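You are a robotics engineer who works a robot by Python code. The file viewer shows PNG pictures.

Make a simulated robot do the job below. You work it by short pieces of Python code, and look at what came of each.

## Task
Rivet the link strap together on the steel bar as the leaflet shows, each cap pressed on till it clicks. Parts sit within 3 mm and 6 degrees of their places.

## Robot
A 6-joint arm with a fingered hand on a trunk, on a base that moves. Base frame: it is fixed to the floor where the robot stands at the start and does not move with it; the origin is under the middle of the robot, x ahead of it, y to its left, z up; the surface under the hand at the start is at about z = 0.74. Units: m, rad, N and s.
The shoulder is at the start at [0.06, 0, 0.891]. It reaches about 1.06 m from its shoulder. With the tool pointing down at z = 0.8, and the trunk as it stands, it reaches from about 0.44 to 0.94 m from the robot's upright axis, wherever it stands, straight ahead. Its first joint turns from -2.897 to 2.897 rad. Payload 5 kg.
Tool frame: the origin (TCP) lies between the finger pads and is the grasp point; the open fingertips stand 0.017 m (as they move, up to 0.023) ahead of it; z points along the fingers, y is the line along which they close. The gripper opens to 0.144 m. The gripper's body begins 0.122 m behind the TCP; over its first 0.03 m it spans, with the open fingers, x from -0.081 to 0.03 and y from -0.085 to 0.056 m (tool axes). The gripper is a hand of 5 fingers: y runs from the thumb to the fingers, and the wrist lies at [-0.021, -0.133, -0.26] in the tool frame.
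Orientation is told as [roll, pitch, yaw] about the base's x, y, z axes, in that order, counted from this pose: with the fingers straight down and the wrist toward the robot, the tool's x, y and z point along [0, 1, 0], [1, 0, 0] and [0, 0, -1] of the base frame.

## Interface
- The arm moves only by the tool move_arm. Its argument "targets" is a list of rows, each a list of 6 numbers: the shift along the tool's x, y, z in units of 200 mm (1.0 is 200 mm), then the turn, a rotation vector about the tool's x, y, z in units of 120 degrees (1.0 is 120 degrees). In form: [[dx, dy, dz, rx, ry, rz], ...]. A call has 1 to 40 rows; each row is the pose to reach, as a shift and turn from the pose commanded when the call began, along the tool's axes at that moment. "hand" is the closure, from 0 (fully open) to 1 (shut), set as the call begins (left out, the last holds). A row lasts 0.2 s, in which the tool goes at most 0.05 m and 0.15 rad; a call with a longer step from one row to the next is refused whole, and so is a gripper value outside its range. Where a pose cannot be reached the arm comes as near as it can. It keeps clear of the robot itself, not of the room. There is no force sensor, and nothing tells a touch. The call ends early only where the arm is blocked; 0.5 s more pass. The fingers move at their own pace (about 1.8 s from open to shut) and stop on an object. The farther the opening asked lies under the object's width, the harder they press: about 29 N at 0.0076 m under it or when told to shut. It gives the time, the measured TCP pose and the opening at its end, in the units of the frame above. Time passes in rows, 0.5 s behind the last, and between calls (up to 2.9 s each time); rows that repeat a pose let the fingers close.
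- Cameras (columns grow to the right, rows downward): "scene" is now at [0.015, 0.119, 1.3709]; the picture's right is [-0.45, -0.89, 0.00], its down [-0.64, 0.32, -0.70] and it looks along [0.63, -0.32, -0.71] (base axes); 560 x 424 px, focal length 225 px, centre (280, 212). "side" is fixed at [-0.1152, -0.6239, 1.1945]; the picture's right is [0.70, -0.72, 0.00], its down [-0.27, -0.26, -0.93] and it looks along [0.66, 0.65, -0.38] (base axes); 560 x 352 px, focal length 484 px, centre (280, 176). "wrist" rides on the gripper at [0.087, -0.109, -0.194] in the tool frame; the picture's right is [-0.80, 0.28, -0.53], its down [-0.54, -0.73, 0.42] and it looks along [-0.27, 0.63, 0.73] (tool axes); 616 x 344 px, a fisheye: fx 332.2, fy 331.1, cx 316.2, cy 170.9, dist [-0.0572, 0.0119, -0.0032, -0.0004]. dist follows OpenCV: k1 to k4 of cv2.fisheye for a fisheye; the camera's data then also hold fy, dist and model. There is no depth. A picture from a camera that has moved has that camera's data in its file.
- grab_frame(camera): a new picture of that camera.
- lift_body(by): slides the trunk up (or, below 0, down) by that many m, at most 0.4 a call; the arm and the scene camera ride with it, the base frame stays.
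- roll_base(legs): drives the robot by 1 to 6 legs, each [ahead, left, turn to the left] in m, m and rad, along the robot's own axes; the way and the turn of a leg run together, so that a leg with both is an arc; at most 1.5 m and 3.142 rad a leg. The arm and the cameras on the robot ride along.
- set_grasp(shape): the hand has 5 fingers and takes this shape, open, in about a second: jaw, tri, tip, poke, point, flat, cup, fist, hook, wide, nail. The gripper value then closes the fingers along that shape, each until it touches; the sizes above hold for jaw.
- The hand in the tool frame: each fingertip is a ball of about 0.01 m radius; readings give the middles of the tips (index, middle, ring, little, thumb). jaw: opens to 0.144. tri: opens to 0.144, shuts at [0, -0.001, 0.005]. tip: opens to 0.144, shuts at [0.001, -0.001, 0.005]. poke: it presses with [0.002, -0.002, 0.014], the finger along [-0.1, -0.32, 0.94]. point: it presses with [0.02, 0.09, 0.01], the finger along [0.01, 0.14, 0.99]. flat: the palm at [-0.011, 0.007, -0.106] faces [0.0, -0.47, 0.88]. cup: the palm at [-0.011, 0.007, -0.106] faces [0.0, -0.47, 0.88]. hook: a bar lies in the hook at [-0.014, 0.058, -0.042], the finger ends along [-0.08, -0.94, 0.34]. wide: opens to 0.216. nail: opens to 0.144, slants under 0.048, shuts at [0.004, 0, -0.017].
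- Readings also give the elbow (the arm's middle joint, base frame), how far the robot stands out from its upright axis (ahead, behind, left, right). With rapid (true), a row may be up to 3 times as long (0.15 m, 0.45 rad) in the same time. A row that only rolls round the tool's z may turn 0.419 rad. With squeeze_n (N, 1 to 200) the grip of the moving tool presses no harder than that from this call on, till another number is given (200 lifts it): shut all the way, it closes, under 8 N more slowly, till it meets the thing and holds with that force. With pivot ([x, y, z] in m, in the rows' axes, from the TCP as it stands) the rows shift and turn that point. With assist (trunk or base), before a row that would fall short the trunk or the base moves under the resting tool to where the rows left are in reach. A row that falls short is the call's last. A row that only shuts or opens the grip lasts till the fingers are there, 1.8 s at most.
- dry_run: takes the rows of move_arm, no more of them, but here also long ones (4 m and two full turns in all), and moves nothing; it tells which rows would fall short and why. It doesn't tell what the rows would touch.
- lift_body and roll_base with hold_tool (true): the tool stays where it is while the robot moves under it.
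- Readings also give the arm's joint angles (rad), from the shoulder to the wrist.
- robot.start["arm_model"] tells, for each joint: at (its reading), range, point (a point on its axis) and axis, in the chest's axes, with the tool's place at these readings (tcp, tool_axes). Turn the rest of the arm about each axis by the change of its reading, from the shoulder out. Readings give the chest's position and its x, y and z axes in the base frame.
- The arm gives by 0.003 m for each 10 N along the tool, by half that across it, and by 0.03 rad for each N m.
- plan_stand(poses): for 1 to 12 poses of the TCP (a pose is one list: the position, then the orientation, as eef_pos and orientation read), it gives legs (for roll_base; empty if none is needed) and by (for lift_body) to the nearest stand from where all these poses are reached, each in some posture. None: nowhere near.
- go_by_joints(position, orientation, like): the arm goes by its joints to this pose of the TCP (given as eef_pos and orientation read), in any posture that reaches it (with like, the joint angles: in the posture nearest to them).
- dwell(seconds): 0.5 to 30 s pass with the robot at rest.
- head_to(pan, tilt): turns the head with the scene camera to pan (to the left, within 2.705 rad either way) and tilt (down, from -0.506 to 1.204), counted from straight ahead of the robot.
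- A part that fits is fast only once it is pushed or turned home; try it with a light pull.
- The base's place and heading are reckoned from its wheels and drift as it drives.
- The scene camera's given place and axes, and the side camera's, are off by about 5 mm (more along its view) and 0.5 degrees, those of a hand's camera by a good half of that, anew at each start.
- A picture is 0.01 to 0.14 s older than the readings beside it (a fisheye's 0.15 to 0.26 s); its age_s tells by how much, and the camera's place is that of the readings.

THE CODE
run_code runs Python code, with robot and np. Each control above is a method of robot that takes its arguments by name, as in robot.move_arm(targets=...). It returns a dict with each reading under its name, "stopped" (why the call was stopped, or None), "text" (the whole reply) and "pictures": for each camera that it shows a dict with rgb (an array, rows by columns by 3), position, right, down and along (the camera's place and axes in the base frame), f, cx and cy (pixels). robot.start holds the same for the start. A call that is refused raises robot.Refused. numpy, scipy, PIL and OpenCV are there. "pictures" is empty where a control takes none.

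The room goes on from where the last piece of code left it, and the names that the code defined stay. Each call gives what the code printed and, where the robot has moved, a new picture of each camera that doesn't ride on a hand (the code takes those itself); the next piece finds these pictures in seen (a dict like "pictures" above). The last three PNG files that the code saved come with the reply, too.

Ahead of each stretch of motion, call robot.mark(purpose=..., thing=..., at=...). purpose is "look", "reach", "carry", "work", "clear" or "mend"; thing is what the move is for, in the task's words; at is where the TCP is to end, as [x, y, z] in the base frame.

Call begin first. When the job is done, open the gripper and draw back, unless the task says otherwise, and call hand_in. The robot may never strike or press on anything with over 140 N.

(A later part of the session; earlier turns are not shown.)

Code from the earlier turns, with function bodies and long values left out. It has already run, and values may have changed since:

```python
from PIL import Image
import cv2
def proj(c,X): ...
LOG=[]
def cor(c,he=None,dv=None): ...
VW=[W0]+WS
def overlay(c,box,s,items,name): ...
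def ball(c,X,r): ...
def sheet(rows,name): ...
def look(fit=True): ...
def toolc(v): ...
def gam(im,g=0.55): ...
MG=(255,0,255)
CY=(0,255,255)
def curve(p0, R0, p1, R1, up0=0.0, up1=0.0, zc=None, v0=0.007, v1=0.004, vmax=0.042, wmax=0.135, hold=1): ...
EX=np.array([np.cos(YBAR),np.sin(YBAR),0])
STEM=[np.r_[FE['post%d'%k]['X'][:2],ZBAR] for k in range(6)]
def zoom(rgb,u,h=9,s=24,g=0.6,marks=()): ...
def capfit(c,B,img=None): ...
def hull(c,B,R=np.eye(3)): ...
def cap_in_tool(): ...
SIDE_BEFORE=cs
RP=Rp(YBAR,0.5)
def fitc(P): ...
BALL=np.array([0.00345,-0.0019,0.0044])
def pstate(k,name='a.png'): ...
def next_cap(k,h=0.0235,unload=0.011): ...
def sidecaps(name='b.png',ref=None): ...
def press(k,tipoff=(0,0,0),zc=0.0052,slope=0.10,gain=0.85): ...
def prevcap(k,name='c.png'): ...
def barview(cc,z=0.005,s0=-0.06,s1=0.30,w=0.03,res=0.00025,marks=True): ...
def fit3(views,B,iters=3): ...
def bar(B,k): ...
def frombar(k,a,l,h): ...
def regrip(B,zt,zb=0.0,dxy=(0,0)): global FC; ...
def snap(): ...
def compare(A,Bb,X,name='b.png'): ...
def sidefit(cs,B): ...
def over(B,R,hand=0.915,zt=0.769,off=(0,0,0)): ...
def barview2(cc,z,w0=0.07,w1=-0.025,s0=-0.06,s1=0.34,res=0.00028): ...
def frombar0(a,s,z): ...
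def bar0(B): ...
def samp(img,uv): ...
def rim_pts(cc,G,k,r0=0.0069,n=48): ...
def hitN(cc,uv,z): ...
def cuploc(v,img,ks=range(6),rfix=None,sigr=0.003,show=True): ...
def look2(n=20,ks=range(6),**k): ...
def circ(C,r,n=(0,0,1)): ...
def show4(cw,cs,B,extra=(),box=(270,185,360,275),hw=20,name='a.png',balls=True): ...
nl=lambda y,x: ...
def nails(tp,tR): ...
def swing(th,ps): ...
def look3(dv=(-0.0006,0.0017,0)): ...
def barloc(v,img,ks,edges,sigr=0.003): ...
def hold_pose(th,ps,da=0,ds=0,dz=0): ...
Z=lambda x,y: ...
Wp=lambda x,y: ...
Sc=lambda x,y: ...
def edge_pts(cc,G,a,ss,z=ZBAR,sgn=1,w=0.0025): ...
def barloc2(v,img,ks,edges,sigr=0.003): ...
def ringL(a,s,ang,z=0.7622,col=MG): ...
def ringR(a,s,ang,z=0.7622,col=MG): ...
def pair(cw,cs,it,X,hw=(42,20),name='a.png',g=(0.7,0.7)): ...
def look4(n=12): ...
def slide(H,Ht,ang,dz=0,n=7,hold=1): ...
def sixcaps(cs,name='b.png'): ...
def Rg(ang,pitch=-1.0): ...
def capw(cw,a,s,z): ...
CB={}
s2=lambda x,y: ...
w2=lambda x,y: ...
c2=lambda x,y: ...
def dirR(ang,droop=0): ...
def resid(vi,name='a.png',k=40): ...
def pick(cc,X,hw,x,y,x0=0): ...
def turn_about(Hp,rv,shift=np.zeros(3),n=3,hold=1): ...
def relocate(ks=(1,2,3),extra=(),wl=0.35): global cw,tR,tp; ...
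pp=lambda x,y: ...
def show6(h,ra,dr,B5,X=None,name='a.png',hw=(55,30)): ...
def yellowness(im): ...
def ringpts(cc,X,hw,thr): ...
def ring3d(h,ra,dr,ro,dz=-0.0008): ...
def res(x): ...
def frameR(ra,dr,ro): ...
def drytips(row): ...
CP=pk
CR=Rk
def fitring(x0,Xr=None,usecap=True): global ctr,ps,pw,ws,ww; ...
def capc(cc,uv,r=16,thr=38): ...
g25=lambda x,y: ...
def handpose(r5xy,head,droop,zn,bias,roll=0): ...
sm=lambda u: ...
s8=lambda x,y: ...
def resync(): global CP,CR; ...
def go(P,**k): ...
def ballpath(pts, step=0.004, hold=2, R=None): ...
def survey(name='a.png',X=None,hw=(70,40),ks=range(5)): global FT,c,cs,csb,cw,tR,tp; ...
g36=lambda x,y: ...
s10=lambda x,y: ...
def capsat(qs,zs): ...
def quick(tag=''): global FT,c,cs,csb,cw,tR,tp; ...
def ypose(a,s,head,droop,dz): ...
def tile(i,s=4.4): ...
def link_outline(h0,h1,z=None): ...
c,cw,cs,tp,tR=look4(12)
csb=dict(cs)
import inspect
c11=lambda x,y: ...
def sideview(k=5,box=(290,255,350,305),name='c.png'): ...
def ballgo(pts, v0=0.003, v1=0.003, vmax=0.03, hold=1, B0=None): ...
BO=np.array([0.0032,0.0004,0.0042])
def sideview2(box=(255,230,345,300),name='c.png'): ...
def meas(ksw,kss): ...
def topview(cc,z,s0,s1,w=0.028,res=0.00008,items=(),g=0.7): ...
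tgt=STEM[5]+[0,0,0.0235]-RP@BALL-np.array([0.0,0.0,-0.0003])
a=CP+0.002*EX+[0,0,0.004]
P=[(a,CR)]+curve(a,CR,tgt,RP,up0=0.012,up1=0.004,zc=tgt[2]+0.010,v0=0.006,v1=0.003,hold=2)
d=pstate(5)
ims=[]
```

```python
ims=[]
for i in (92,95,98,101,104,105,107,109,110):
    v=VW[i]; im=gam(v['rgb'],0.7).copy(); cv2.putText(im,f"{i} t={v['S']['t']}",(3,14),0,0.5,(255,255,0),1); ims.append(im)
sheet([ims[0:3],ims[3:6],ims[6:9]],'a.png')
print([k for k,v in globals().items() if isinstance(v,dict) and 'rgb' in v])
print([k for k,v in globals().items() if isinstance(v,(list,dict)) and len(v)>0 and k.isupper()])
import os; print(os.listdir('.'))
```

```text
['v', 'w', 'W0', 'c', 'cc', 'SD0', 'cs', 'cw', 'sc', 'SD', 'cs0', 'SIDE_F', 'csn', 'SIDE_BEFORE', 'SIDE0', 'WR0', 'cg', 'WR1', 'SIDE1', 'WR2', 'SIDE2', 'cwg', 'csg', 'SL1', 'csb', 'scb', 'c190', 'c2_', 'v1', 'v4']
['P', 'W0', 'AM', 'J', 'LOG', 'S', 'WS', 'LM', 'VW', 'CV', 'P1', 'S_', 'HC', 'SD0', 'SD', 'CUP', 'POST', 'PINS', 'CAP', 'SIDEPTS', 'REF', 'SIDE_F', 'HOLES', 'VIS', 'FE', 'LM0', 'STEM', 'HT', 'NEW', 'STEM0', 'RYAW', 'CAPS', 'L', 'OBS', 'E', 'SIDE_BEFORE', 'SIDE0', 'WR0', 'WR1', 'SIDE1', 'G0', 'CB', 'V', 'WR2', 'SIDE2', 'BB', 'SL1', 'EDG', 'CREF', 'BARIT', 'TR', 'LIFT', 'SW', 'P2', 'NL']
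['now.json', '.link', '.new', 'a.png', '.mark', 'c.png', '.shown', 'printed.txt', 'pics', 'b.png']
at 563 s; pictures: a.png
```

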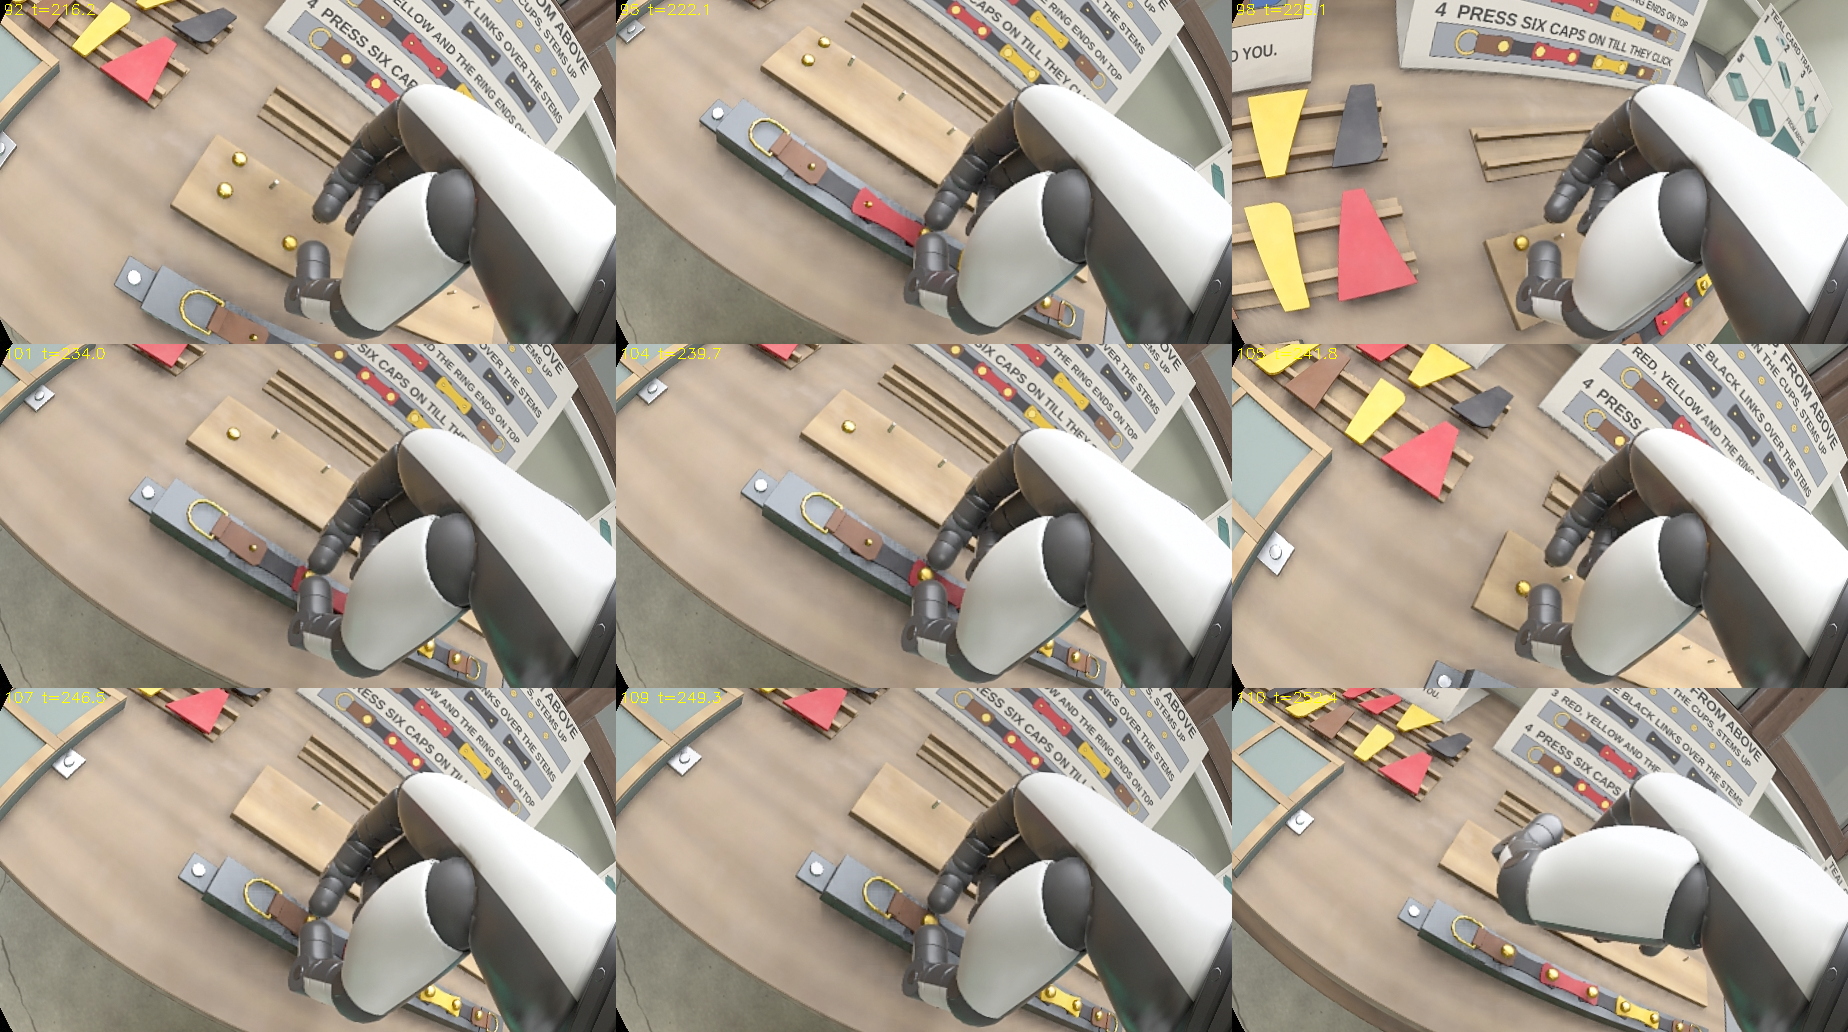

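```python
sb=dict(SIDE_BEFORE); print(sb['cy'],csb['cy'],np.round(sb['position']-csb['position'],5))
for key in ('position','right','down','along','cx','cy','f'): sb[key]=csb[key]
w110=dict(cor(VW[110]))
for k in range(6):
    o=[]
    for h0 in (5.0,7.0):
        o.append(bar(fit3([(w110,1.0),(sb,1.0)],frombar(k,0,0,h0)),k))
    print('before',k+1,o)
w237=dict(cw)
for k in range(6): print('now',k+1,[bar(fit3([(w237,1.0),(csb,1.0)],frombar(k,0,0,h0)),k) for h0 in (5.0,7.0)])
z=lambda cs,k: zoom(cs['rgb'],proj(cs,frombar(k,0,0,8)),h=7,s=18,g=0.7,marks=[(proj(cs,hull(cs,frombar(k,0,0,5.0))),MG)])
sheet([[z(sb,k) for k in range(6)],[z(csb,k) for k in range(6)]],'a.png')
Image.fromarray(gam(sb['rgb'],0.6)[200:330,215:370]).resize((1550,1300),Image.BICUBIC).save('b.png')
```

```text
176.0 175.6 [0. 0. 0.]
before 1 [array([-0.59,  0.75,  8.58]), array([-0.76,  0.85,  8.81])]
before 2 [array([ 0.75, -1.18,  4.24]), array([-0.73,  0.19,  6.95])]
before 3 [array([ 0.29, -0.45,  6.16]), array([-0.24, -0.07,  7.2 ])]
before 4 [array([ 0.28, -0.13,  4.56]), array([-0.6 ,  1.35,  6.19])]
before 5 [array([ 0.5 , -0.13,  4.6 ]), array([0.02, 1.44, 6.25])]
before 6 [array([ 0.98, -0.4 ,  4.57]), array([ 0.2 , -0.83,  5.48])]
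now 1 [array([-2.65, -5.49, 11.24]), array([-2.75, -5.75, 11.56])]
now 2 [array([1.21, 1.06, 2.88]), array([-1.8 , -2.67,  9.4 ])]
now 3 [array([ 0.28, -0.72,  5.56]), array([ 0.03, -0.85,  6.05])]
now 4 [array([ 0.17, -0.34,  4.01]), array([-1.8 , -1.29,  8.74])]
now 5 [array([ 0.7 , -1.01,  4.7 ]), array([-0.57, -0.88,  9.45])]
now 6 [array([-0.19, -0.05,  4.91]), array([ 0.22, -0.16,  4.93])]
at 563 s; pictures: a.png, b.png
```

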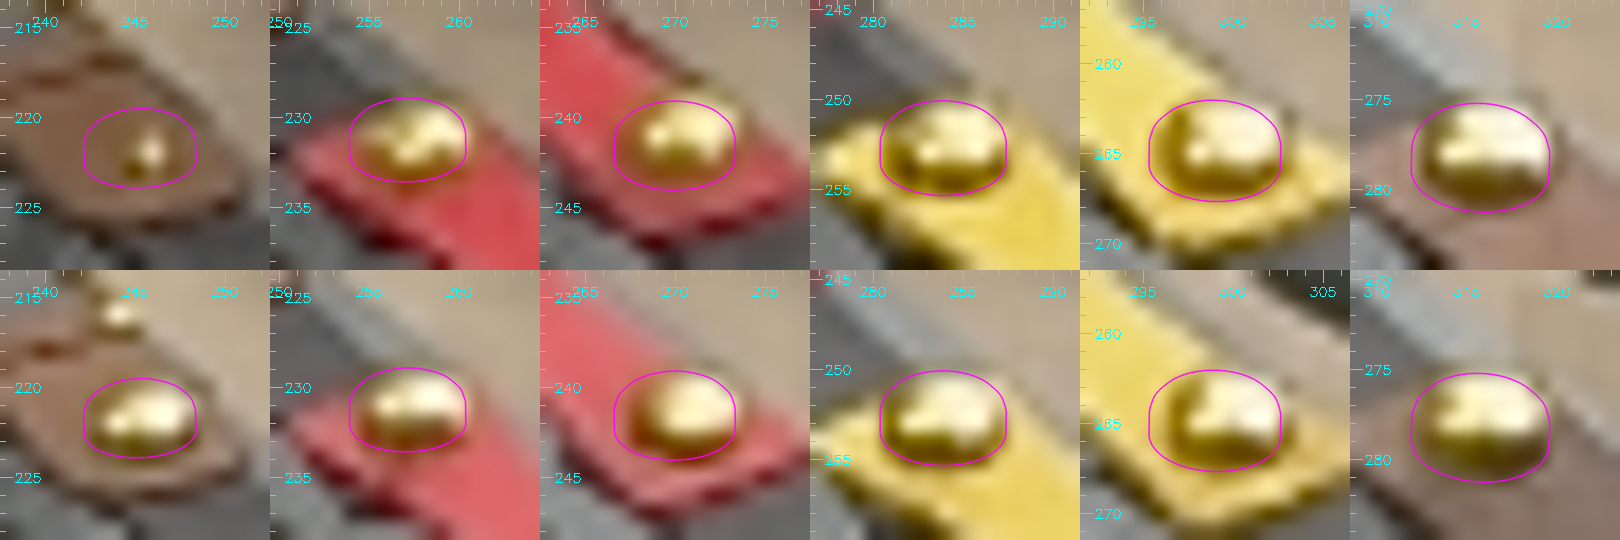

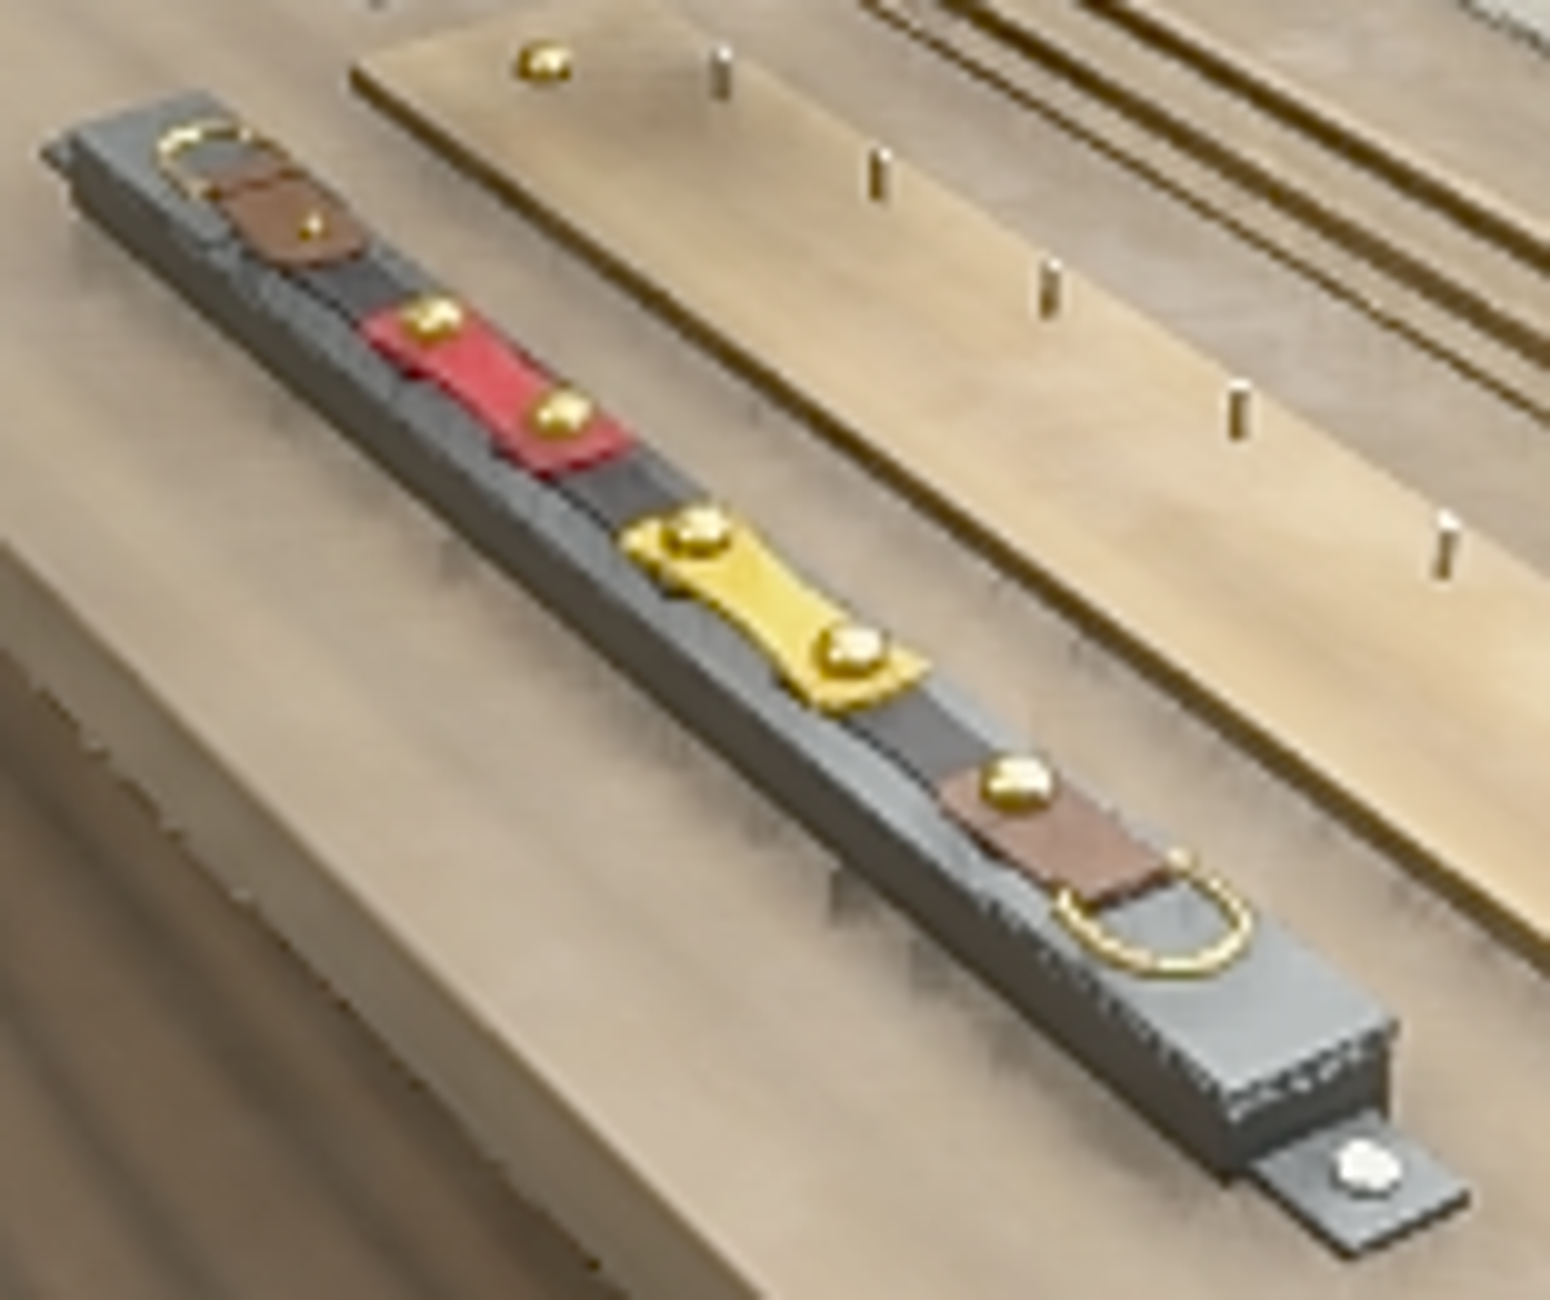

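```python
robot.mark(purpose='work',thing='cap 6',at=[float(x) for x in CP-[0,0,0.0065]])
p0=CP.copy(); d=np.array([0.0003,0.0,-0.0063])
r=go([(p0+d*[1,1,0.4],RP),(p0+d*[1,1,0.75],RP),(p0+d,RP),(p0+d,RP)])
d=pstate(5); print(bar0(STEM[5]+d))
```

```text
t 563.8 cmd [ 0.3853 -0.2192  0.7779] meas-cmd mm [-0.9 -0.3  2.3] ori [0.051, -0.164, -0.233] cmd [ 0.052 -0.163 -0.232] w 0.0  
view 239 n 203 + 0 dv [ 1.18  0.8   0.43  1.57 -0.4  -0.59] med px 0.09 
tool [ 384.09 -218.41  779.45] bias [-1.2   0.84  1.58] rot err mrad [ 1.3  1.1 -0.2]
tip [0.0037, 0.0006, 0.0044] ball - stem foot [-0.91  0.84 19.09] force ~ 6.3 N
[ -0.62 224.38 774.99]
at 564 s; pictures: scene, side, a.png
```

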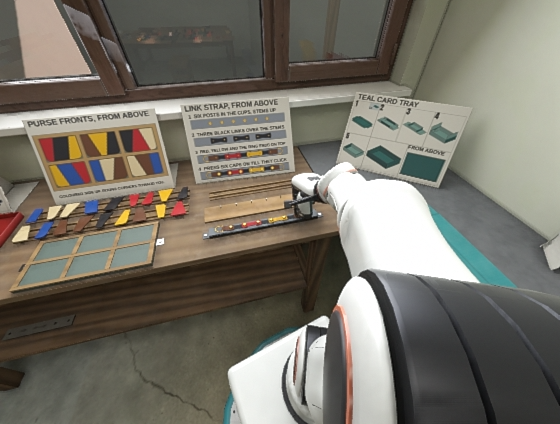

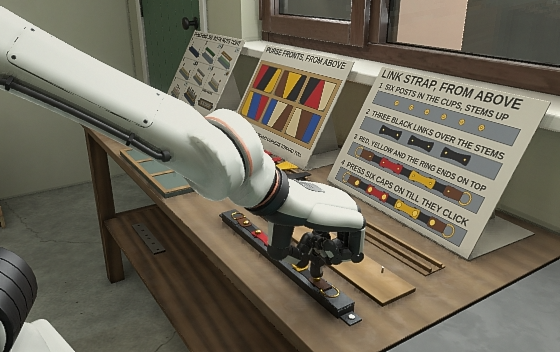

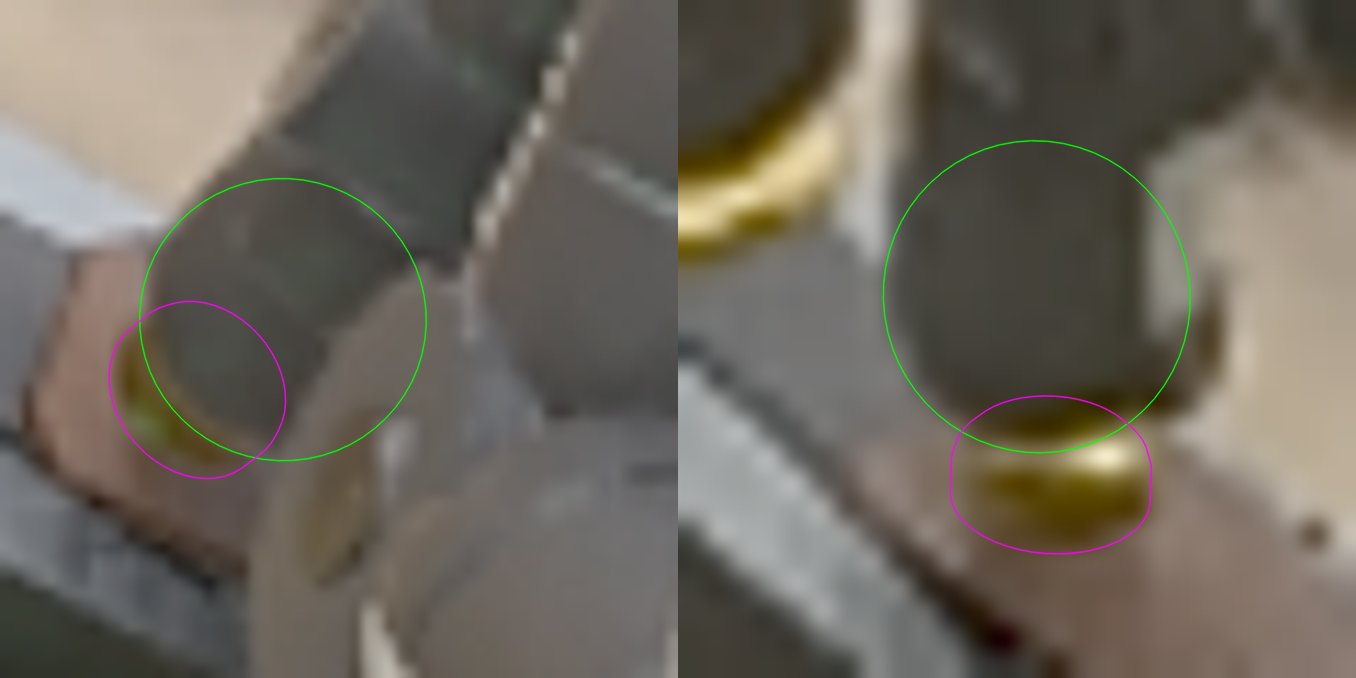

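```python
robot.mark(purpose='work',thing='cap 6',at=[float(x) for x in CP-[0,0,0.002]])
pc=CP.copy(); d=np.array([-0.0012,0.0003,-0.0125])
r=go([(pc+d*f,RP) for f in (0.15,0.35,0.58,0.8,1,1,1)])
dd=pstate(5); print(bar0(STEM[5]+dd))
cc=dict(cor(VW[-1])); cc['rgb']=gam(cc['rgb'],0.65); overlay(cc,(0,60,420,330),3.6,[(hull(cc,frombar(k,0,0,5)),CY) for k in range(6)],'b.png')
```

```text
t 565.8 cmd [ 0.3841 -0.2189  0.7654] meas-cmd mm [ 3.1 -0.4 11.5] ori [0.054, -0.175, -0.233] cmd [ 0.052 -0.163 -0.232] w 0.0  
view 240 n 207 + 0 dv [-0.1  -0.47  0.4  -0.19 -0.59 -1.13] med px 0.09 
tool [ 385.65 -219.47  776.27] bias [ 1.56 -0.53 10.9 ] rot err mrad [ -0.2 -10.6  -1.4]
tip [0.0037, 0.0006, 0.0044] ball - stem foot [ 0.71 -0.23 15.9 ] force ~ 37.3 N
[  1.2  225.06 771.8 ]
at 566 s; pictures: scene, side, a.png, b.png
```

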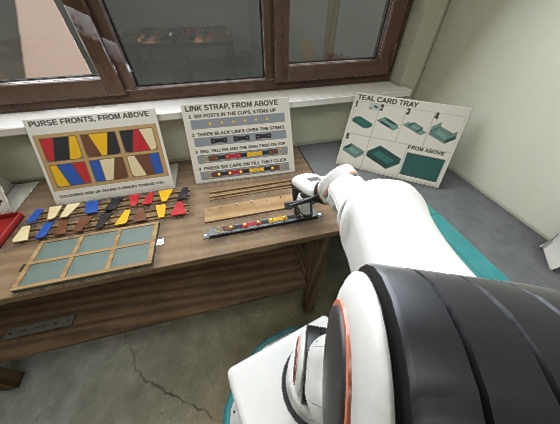

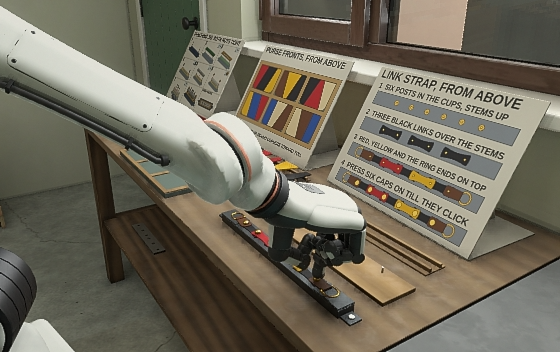

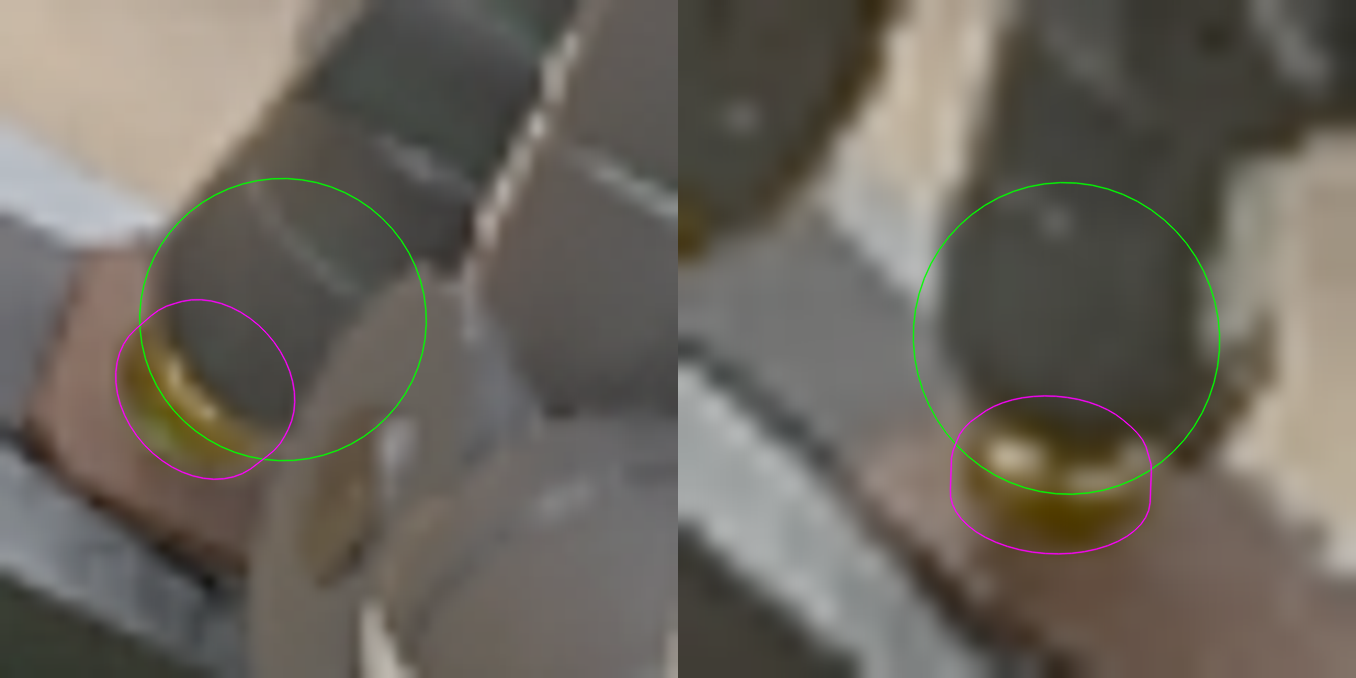

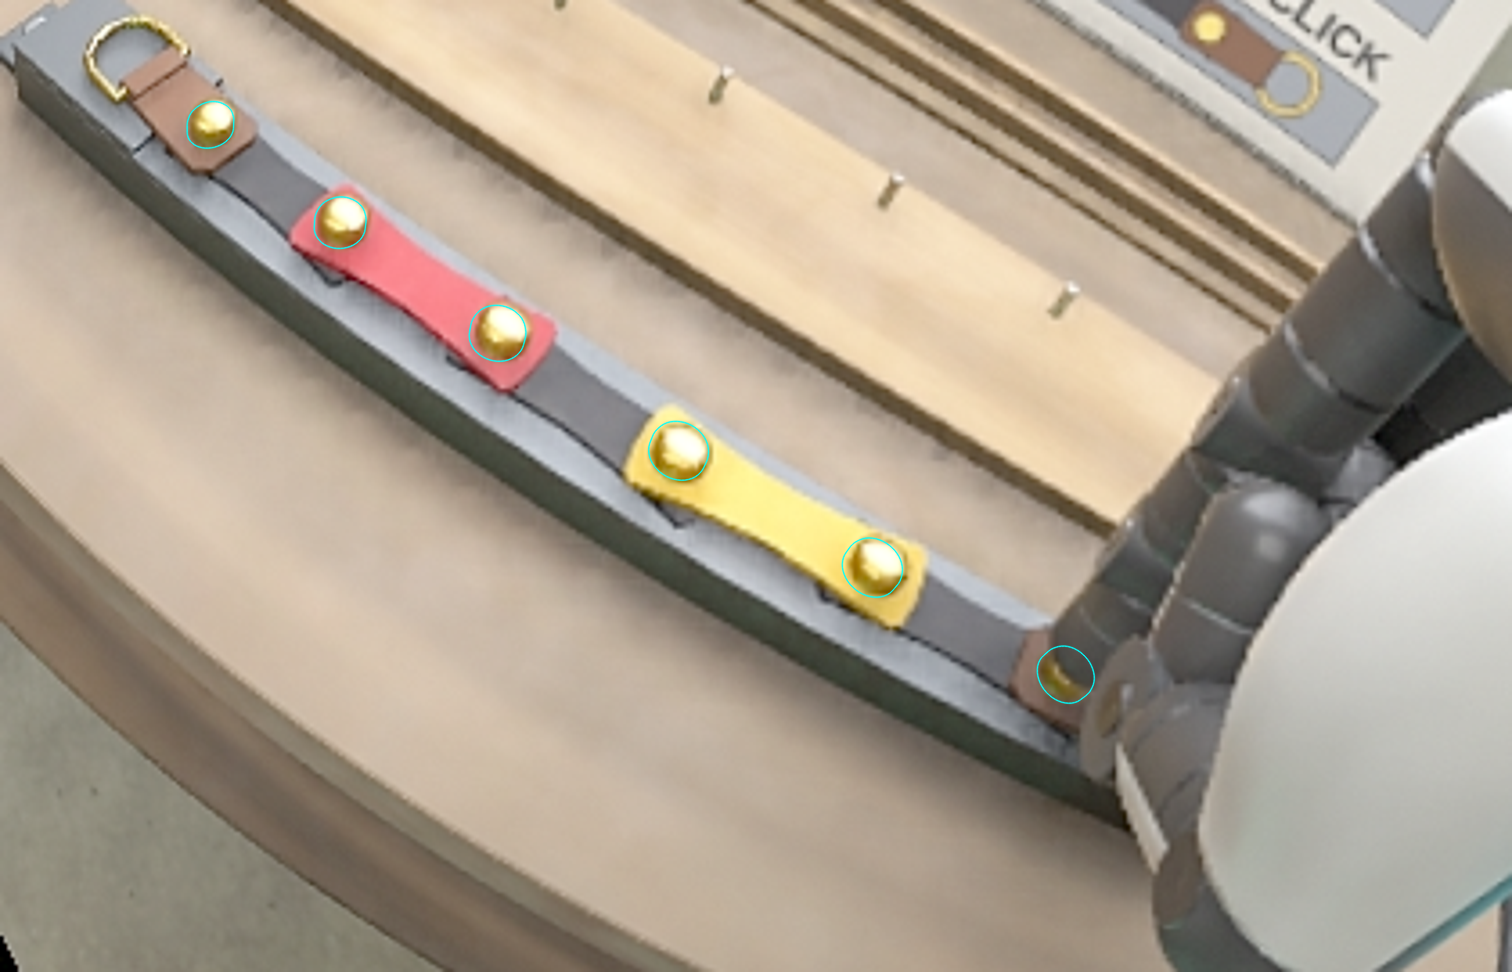

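```python
for e in LOG:
    if 'CP' in e and 170<e['t']<253: print(e['t'],bar0(e['CP']),np.round((np.array(e['eef_pos'])-e['CP'])*1000,1),e['width'])
robot.mark(purpose='clear',thing='cap 6',at=[float(x) for x in CP+[0.0028,-0.0008,0.0195]])
pc=CP.copy(); d=np.array([0.0028,-0.0008,0.0125])
r=go([(pc+d*f,RP) for f in (0.25,0.55,0.8,1)]+[(pc+d+[0,0,z],RP) for z in (0.003,0.007,0.007)])
survey(); sideview2(box=(280,250,370,320))
meas(range(5),[3,4,5])
```

```text
170.5 [  2.82 -13.74 761.7 ] [-0.5 -0.4  0. ] 0.0111
171.1 [  1.11 -14.3  759.01] [1.4 0.9 0.4] 0.0111
172.2 [  1.58 -14.51 754.01] [1.  0.  0.1] 0.0112
173.5 [  1.58 -14.51 754.31] [ 0.9  0.8 -0.3] 0.0184
177.4 [ 98.36 306.   775.4 ] [ 0.3 -1.4 -2.4] 0.016
178.3 [ 99.06 302.56 745.47] [ 0.7 -0.7 -1.3] 0.016
179.6 [ 99.06 302.56 745.47] [ 0.3 -0.5 -0.8] 0.0033
180.8 [ 99.06 302.56 767.47] [ 0.9  1.4 -1.4] 0.0
182.2 [ 98.09 303.49 740.25] [0.7 0.3 1.5] 0.0149
182.9 [ 98.09 303.49 740.75] [ 1.5 -0.7  2. ] 0.0046
184.2 [ 98.09 303.49 764.75] [-1.7  1.4 -0.7] 0.0049
186.4 [  2.6  229.12 760.6 ] [-2.2  1.1 -0.5] 0.0048
187.1 [  4.26 229.34 758.69] [-1.3  0.2 -1.4] 0.0048
188.5 [  4.08 229.88 756.54] [ 0.2  0.7 -0.5] 0.0048
189.6 [  3.93 230.53 752.54] [-0.5  1.7  1. ] 0.0058
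190.8 [  3.93 230.53 754.74] [-0.3  1.8 -1.2] 0.0151
192.9 [ 78.31 227.22 771.5 ] [-0.3  0.7  0.1] 0.0185
194.1 [ 80.9  224.65 740.47] [-0.9  1.4  1.4] 0.0135
195.4 [ 80.9  224.65 740.47] [-0.7  1.5  1.5] 0.0051
197.7 [  4.06 184.55 759.7 ] [-1.2  0.5 -1.3] 0.0045
199.0 [  4.45 184.29 754.33] [-0.4 -0.7  0.7] 0.0052
201.7 [  4.45 184.29 754.63] [ 0.3 -0.5 -1.9] 0.0175
204.0 [125.79  73.54 772.6 ] [-0.4  1.7 -2.6] 0.0175
205.3 [128.22  71.7  742.91] [-0.6 -0.1 -2. ] 0.0127
206.0 [127.31  70.88 742.91] [ 0.8 -0.1 -0.3] 0.0013
209.2 [  2.71 140.74 759.7 ] [0.7 1.1 1.9] 0.0015
210.3 [  2.66 140.95 757.7 ] [0.1 0.2 1.1] 0.0015
211.5 [  2.67 140.13 754.9 ] [ 2.4 -0.3  0.4] 0.0016
213.9 [  2.67 140.13 754.9 ] [ 1.   0.2 -0.1] 0.0174
216.2 [ 80.99  10.14 771.4 ] [ 0.3 -0.1  0.6] 0.0168
217.5 [ 81.16   6.99 741.45] [ 1.5 -0.1 -0.2] 0.0134
218.8 [ 81.16   6.99 741.45] [ 1.2 -0.2  0.3] 0.004
221.3 [  2.19  94.71 760.1 ] [-1.7 -1.8 -0.7] 0.0036
222.1 [  2.96  93.6  759.7 ] [-1.8 -1.1 -0.6] 0.0035
223.6 [  2.93  93.51 755.  ] [-1.2 -0.8  1.8] 0.0038
224.7 [  2.93  93.51 756.2 ] [-1.  -0.6  0.2] 0.0144
228.1 [115.84 -55.03 771.4 ] [ 1.   0.7 -1.3] 0.016
229.3 [118.46 -56.33 741.11] [-0.3 -0.7  1.1] 0.014
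230.0 [118.46 -56.33 741.11] [ 1.2 -0.4  1.2] 0.0028
234.0 [  1.96  49.4  761.5 ] [-1.3  1.8  1.1] 0.0019
234.9 [  2.12  50.5  759.1 ] [ 0.   1.8 -0.7] 0.0025
236.7 [  1.59  51.34 754.9 ] [-1.1  0.4  0.2] 0.0029
239.7 [  1.59  51.34 755.9 ] [-2.1 -1.1 -0.4] 0.0167
241.8 [ 90.65 -51.97 771.4 ] [ 1.7  1.8 -1.6] 0.0182
243.1 [ 90.18 -54.04 741.52] [ 1.   1.5 -0.2] 0.0134
243.8 [ 90.18 -54.04 741.52] [0.2 1.3 0.4] 0.0045
246.5 [  1.83   3.93 760.3 ] [ 0.5  0.8 -0.9] 0.0054
248.1 [  1.96   3.59 754.9 ] [0.7 0.3 1. ] 0.0061
249.3 [  1.96   3.59 755.9 ] [ 0.8  0.4 -0.4] 0.0155
250.8 [  2.43   2.12 814.07] [-0.7 -0.1  1.9] 0.0171
t 567.8 cmd [ 0.3869 -0.2197  0.7849] meas-cmd mm [-1.2 -0.6 -0.2] ori [0.052, -0.164, -0.231] cmd [ 0.052 -0.163 -0.232] w 0.0  
view 241 n 215 + 0 dv [ 0.41  0.81 -0.32  0.05  0.66 -0.03] med px 0.11 
tool [ 385.38 -220.06  784.94] bias [-1.51 -0.31  0.07] rot err mrad [ 0.9  1.9 -0.1]
[ 0.003  -0.0013  0.0033] ball [  1.42 226.21 781.63]
0.7609 w1 [-0.31  0.06] n37 e0.14 | w2 [-0.1  45.26] n33 e0.22 | w3 [ 0.39 90.53] n37 e0.24 | w4 [  0.72 135.27] n40 e0.36 | w5 [  1.72 180.72] n37 e0.13 | s4 [ -2.37 133.28] | s5 [ -1.42 181.67] | s6 [  3.7  222.18]
0.7627 w1 [-1.53  1.36] n37 e0.13 | w2 [-1.23 46.19] n35 e0.29 | w3 [-0.48 91.12] n38 e0.26 | w4 [ -0.58 135.46] n38 e0.31 | w5 [  0.53 180.48] n38 e0.24 | s4 [ -4.09 136.33] | s5 [  3.06 177.92] | s6 [  1.61 224.26]
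at 568 s; pictures: scene, side, a.png, b.png, c.png
```

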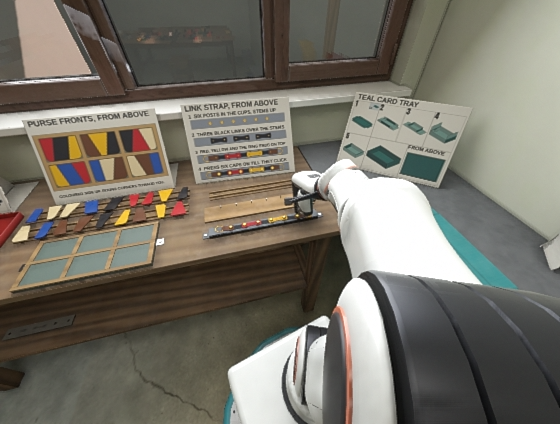

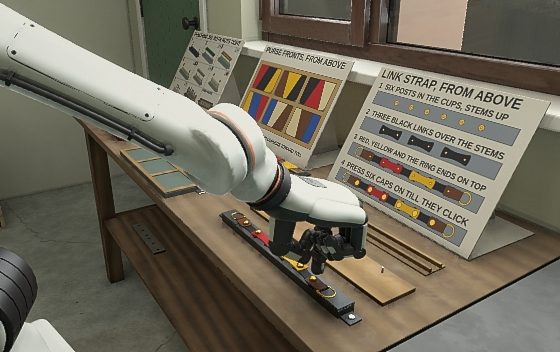

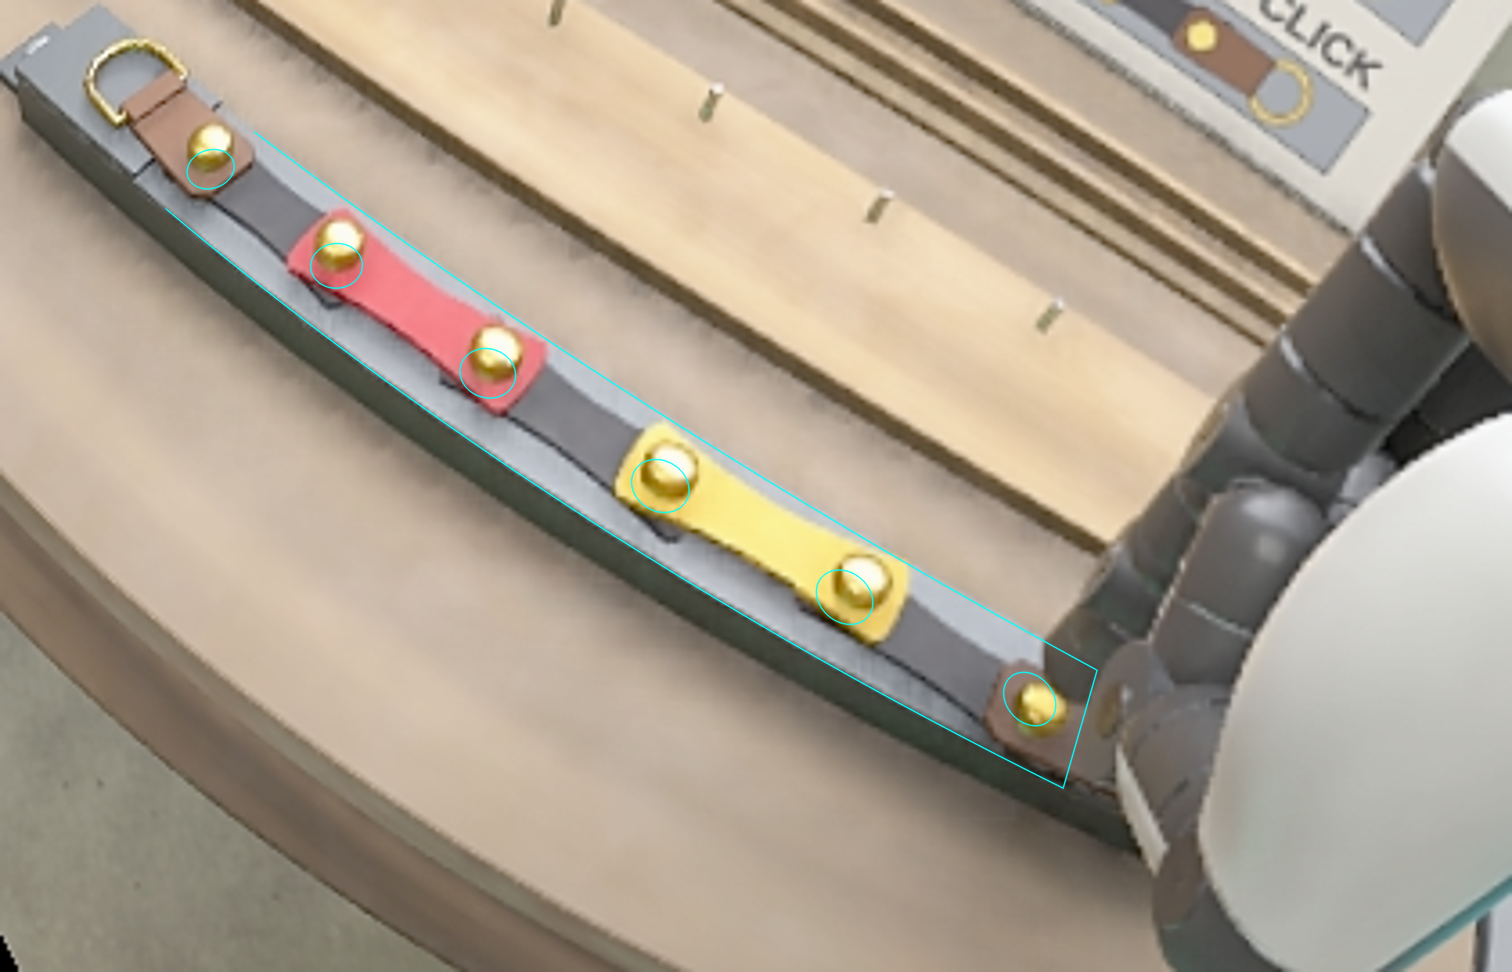

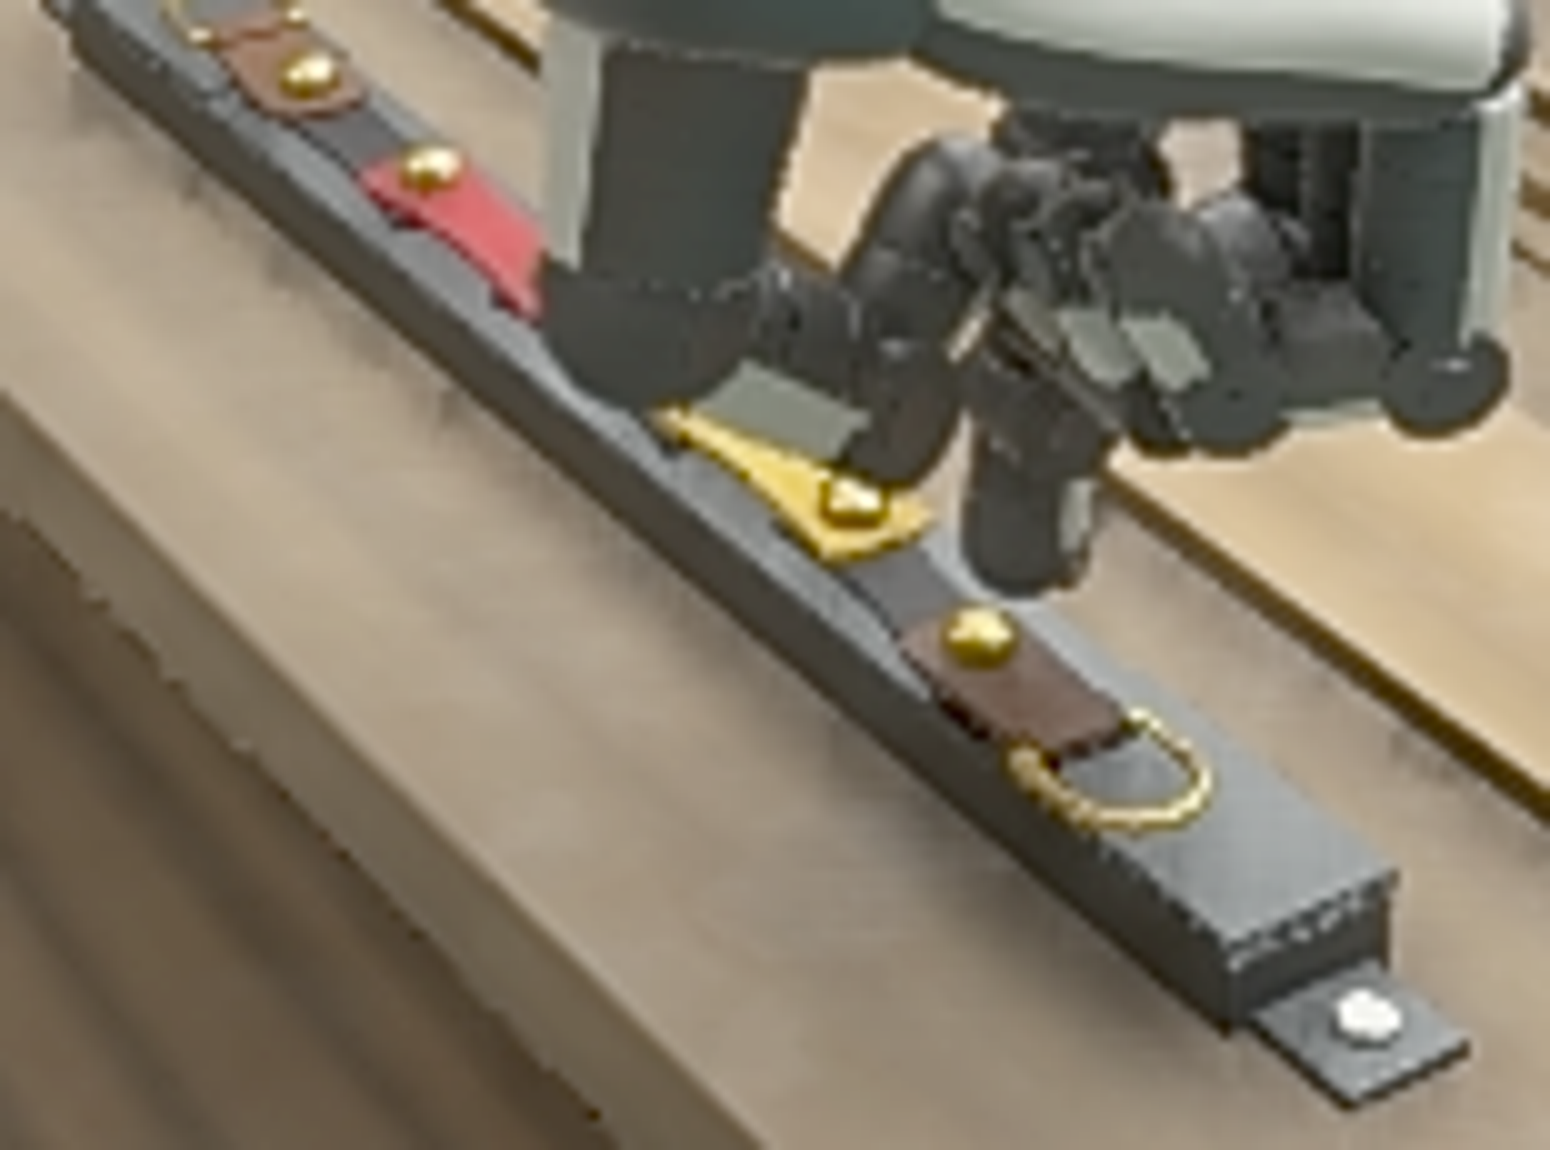

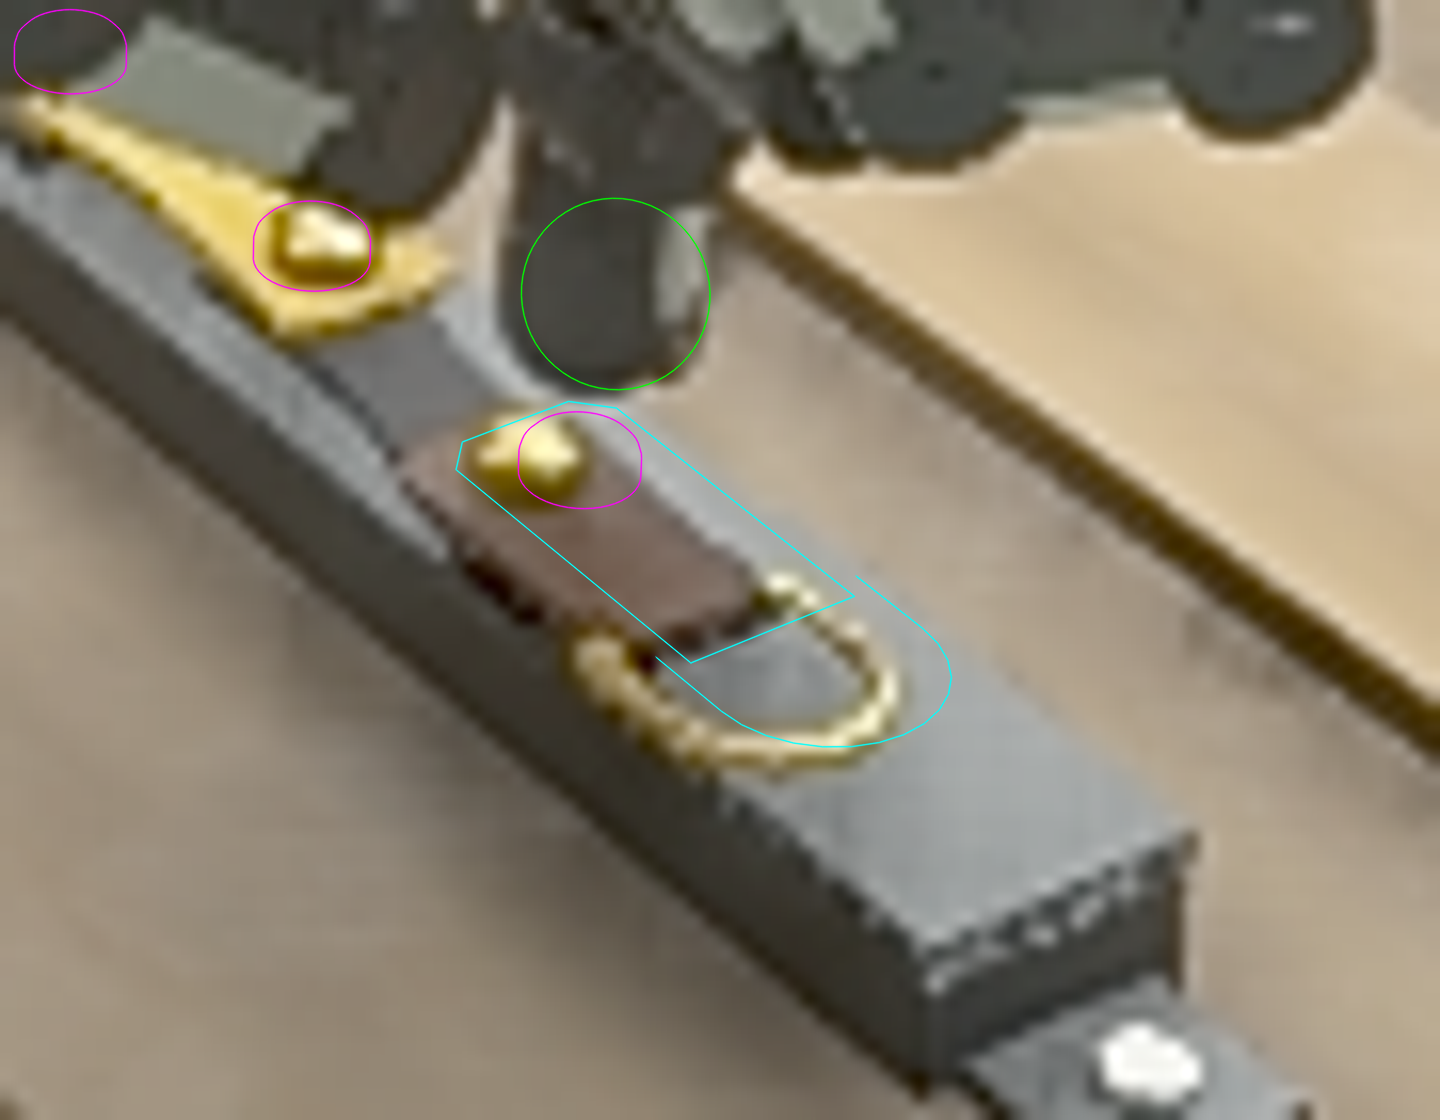

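```python
CB[5]=frombar(5,-5,0,6.8)
B6=CB[5].copy()
for i in range(3): B6,n,e=capfit(cw,B6)
print('r6 wrist',bar0(B6),n,e,'side',bar0(sidefit(csb,B6.copy())))
R1=Rg(0,0)
T=frombar0(-28,224.5,0.7677)-R1@BO-np.array([-0.0010,0.0007,0.0002])
robot.mark(purpose='mend',thing='ring end (post 6 back into its cup)',at=[float(x) for x in T])
r=go(curve(CP,CR,T,R1,up0=0.0,up1=0.009,zc=CP[2]+0.004,v0=0.006,v1=0.003,hold=1))
survey(); print('ball nominal',bar0(tp+tR@BO)); sideview()
```

```text
r6 wrist [ -6.95 225.12 762.7 ] 33 0.44 side [ -6.48 225.32 762.7 ]
t 569.4 cmd [ 0.357  -0.2122  0.7717] meas-cmd mm [-1.1  1.4 -0.5] ori [-0.001, 0.002, -0.229] cmd [ 0.     0.    -0.228] w 0.0  
view 242 n 117 + 0 dv [0.   0.17 0.28 1.46 0.3  0.41] med px 0.13 
tool [ 354.48 -211.72  771.12] bias [-2.48  0.5  -0.58] rot err mrad [ 0.8  3.  -1.6]
[ 0.0031 -0.0003  0.0044] ball [-30.1  225.13 766.72]
ball nominal [-29.4  225.03 766.92]
at 569 s; pictures: scene, side, a.png, b.png, c.png
```

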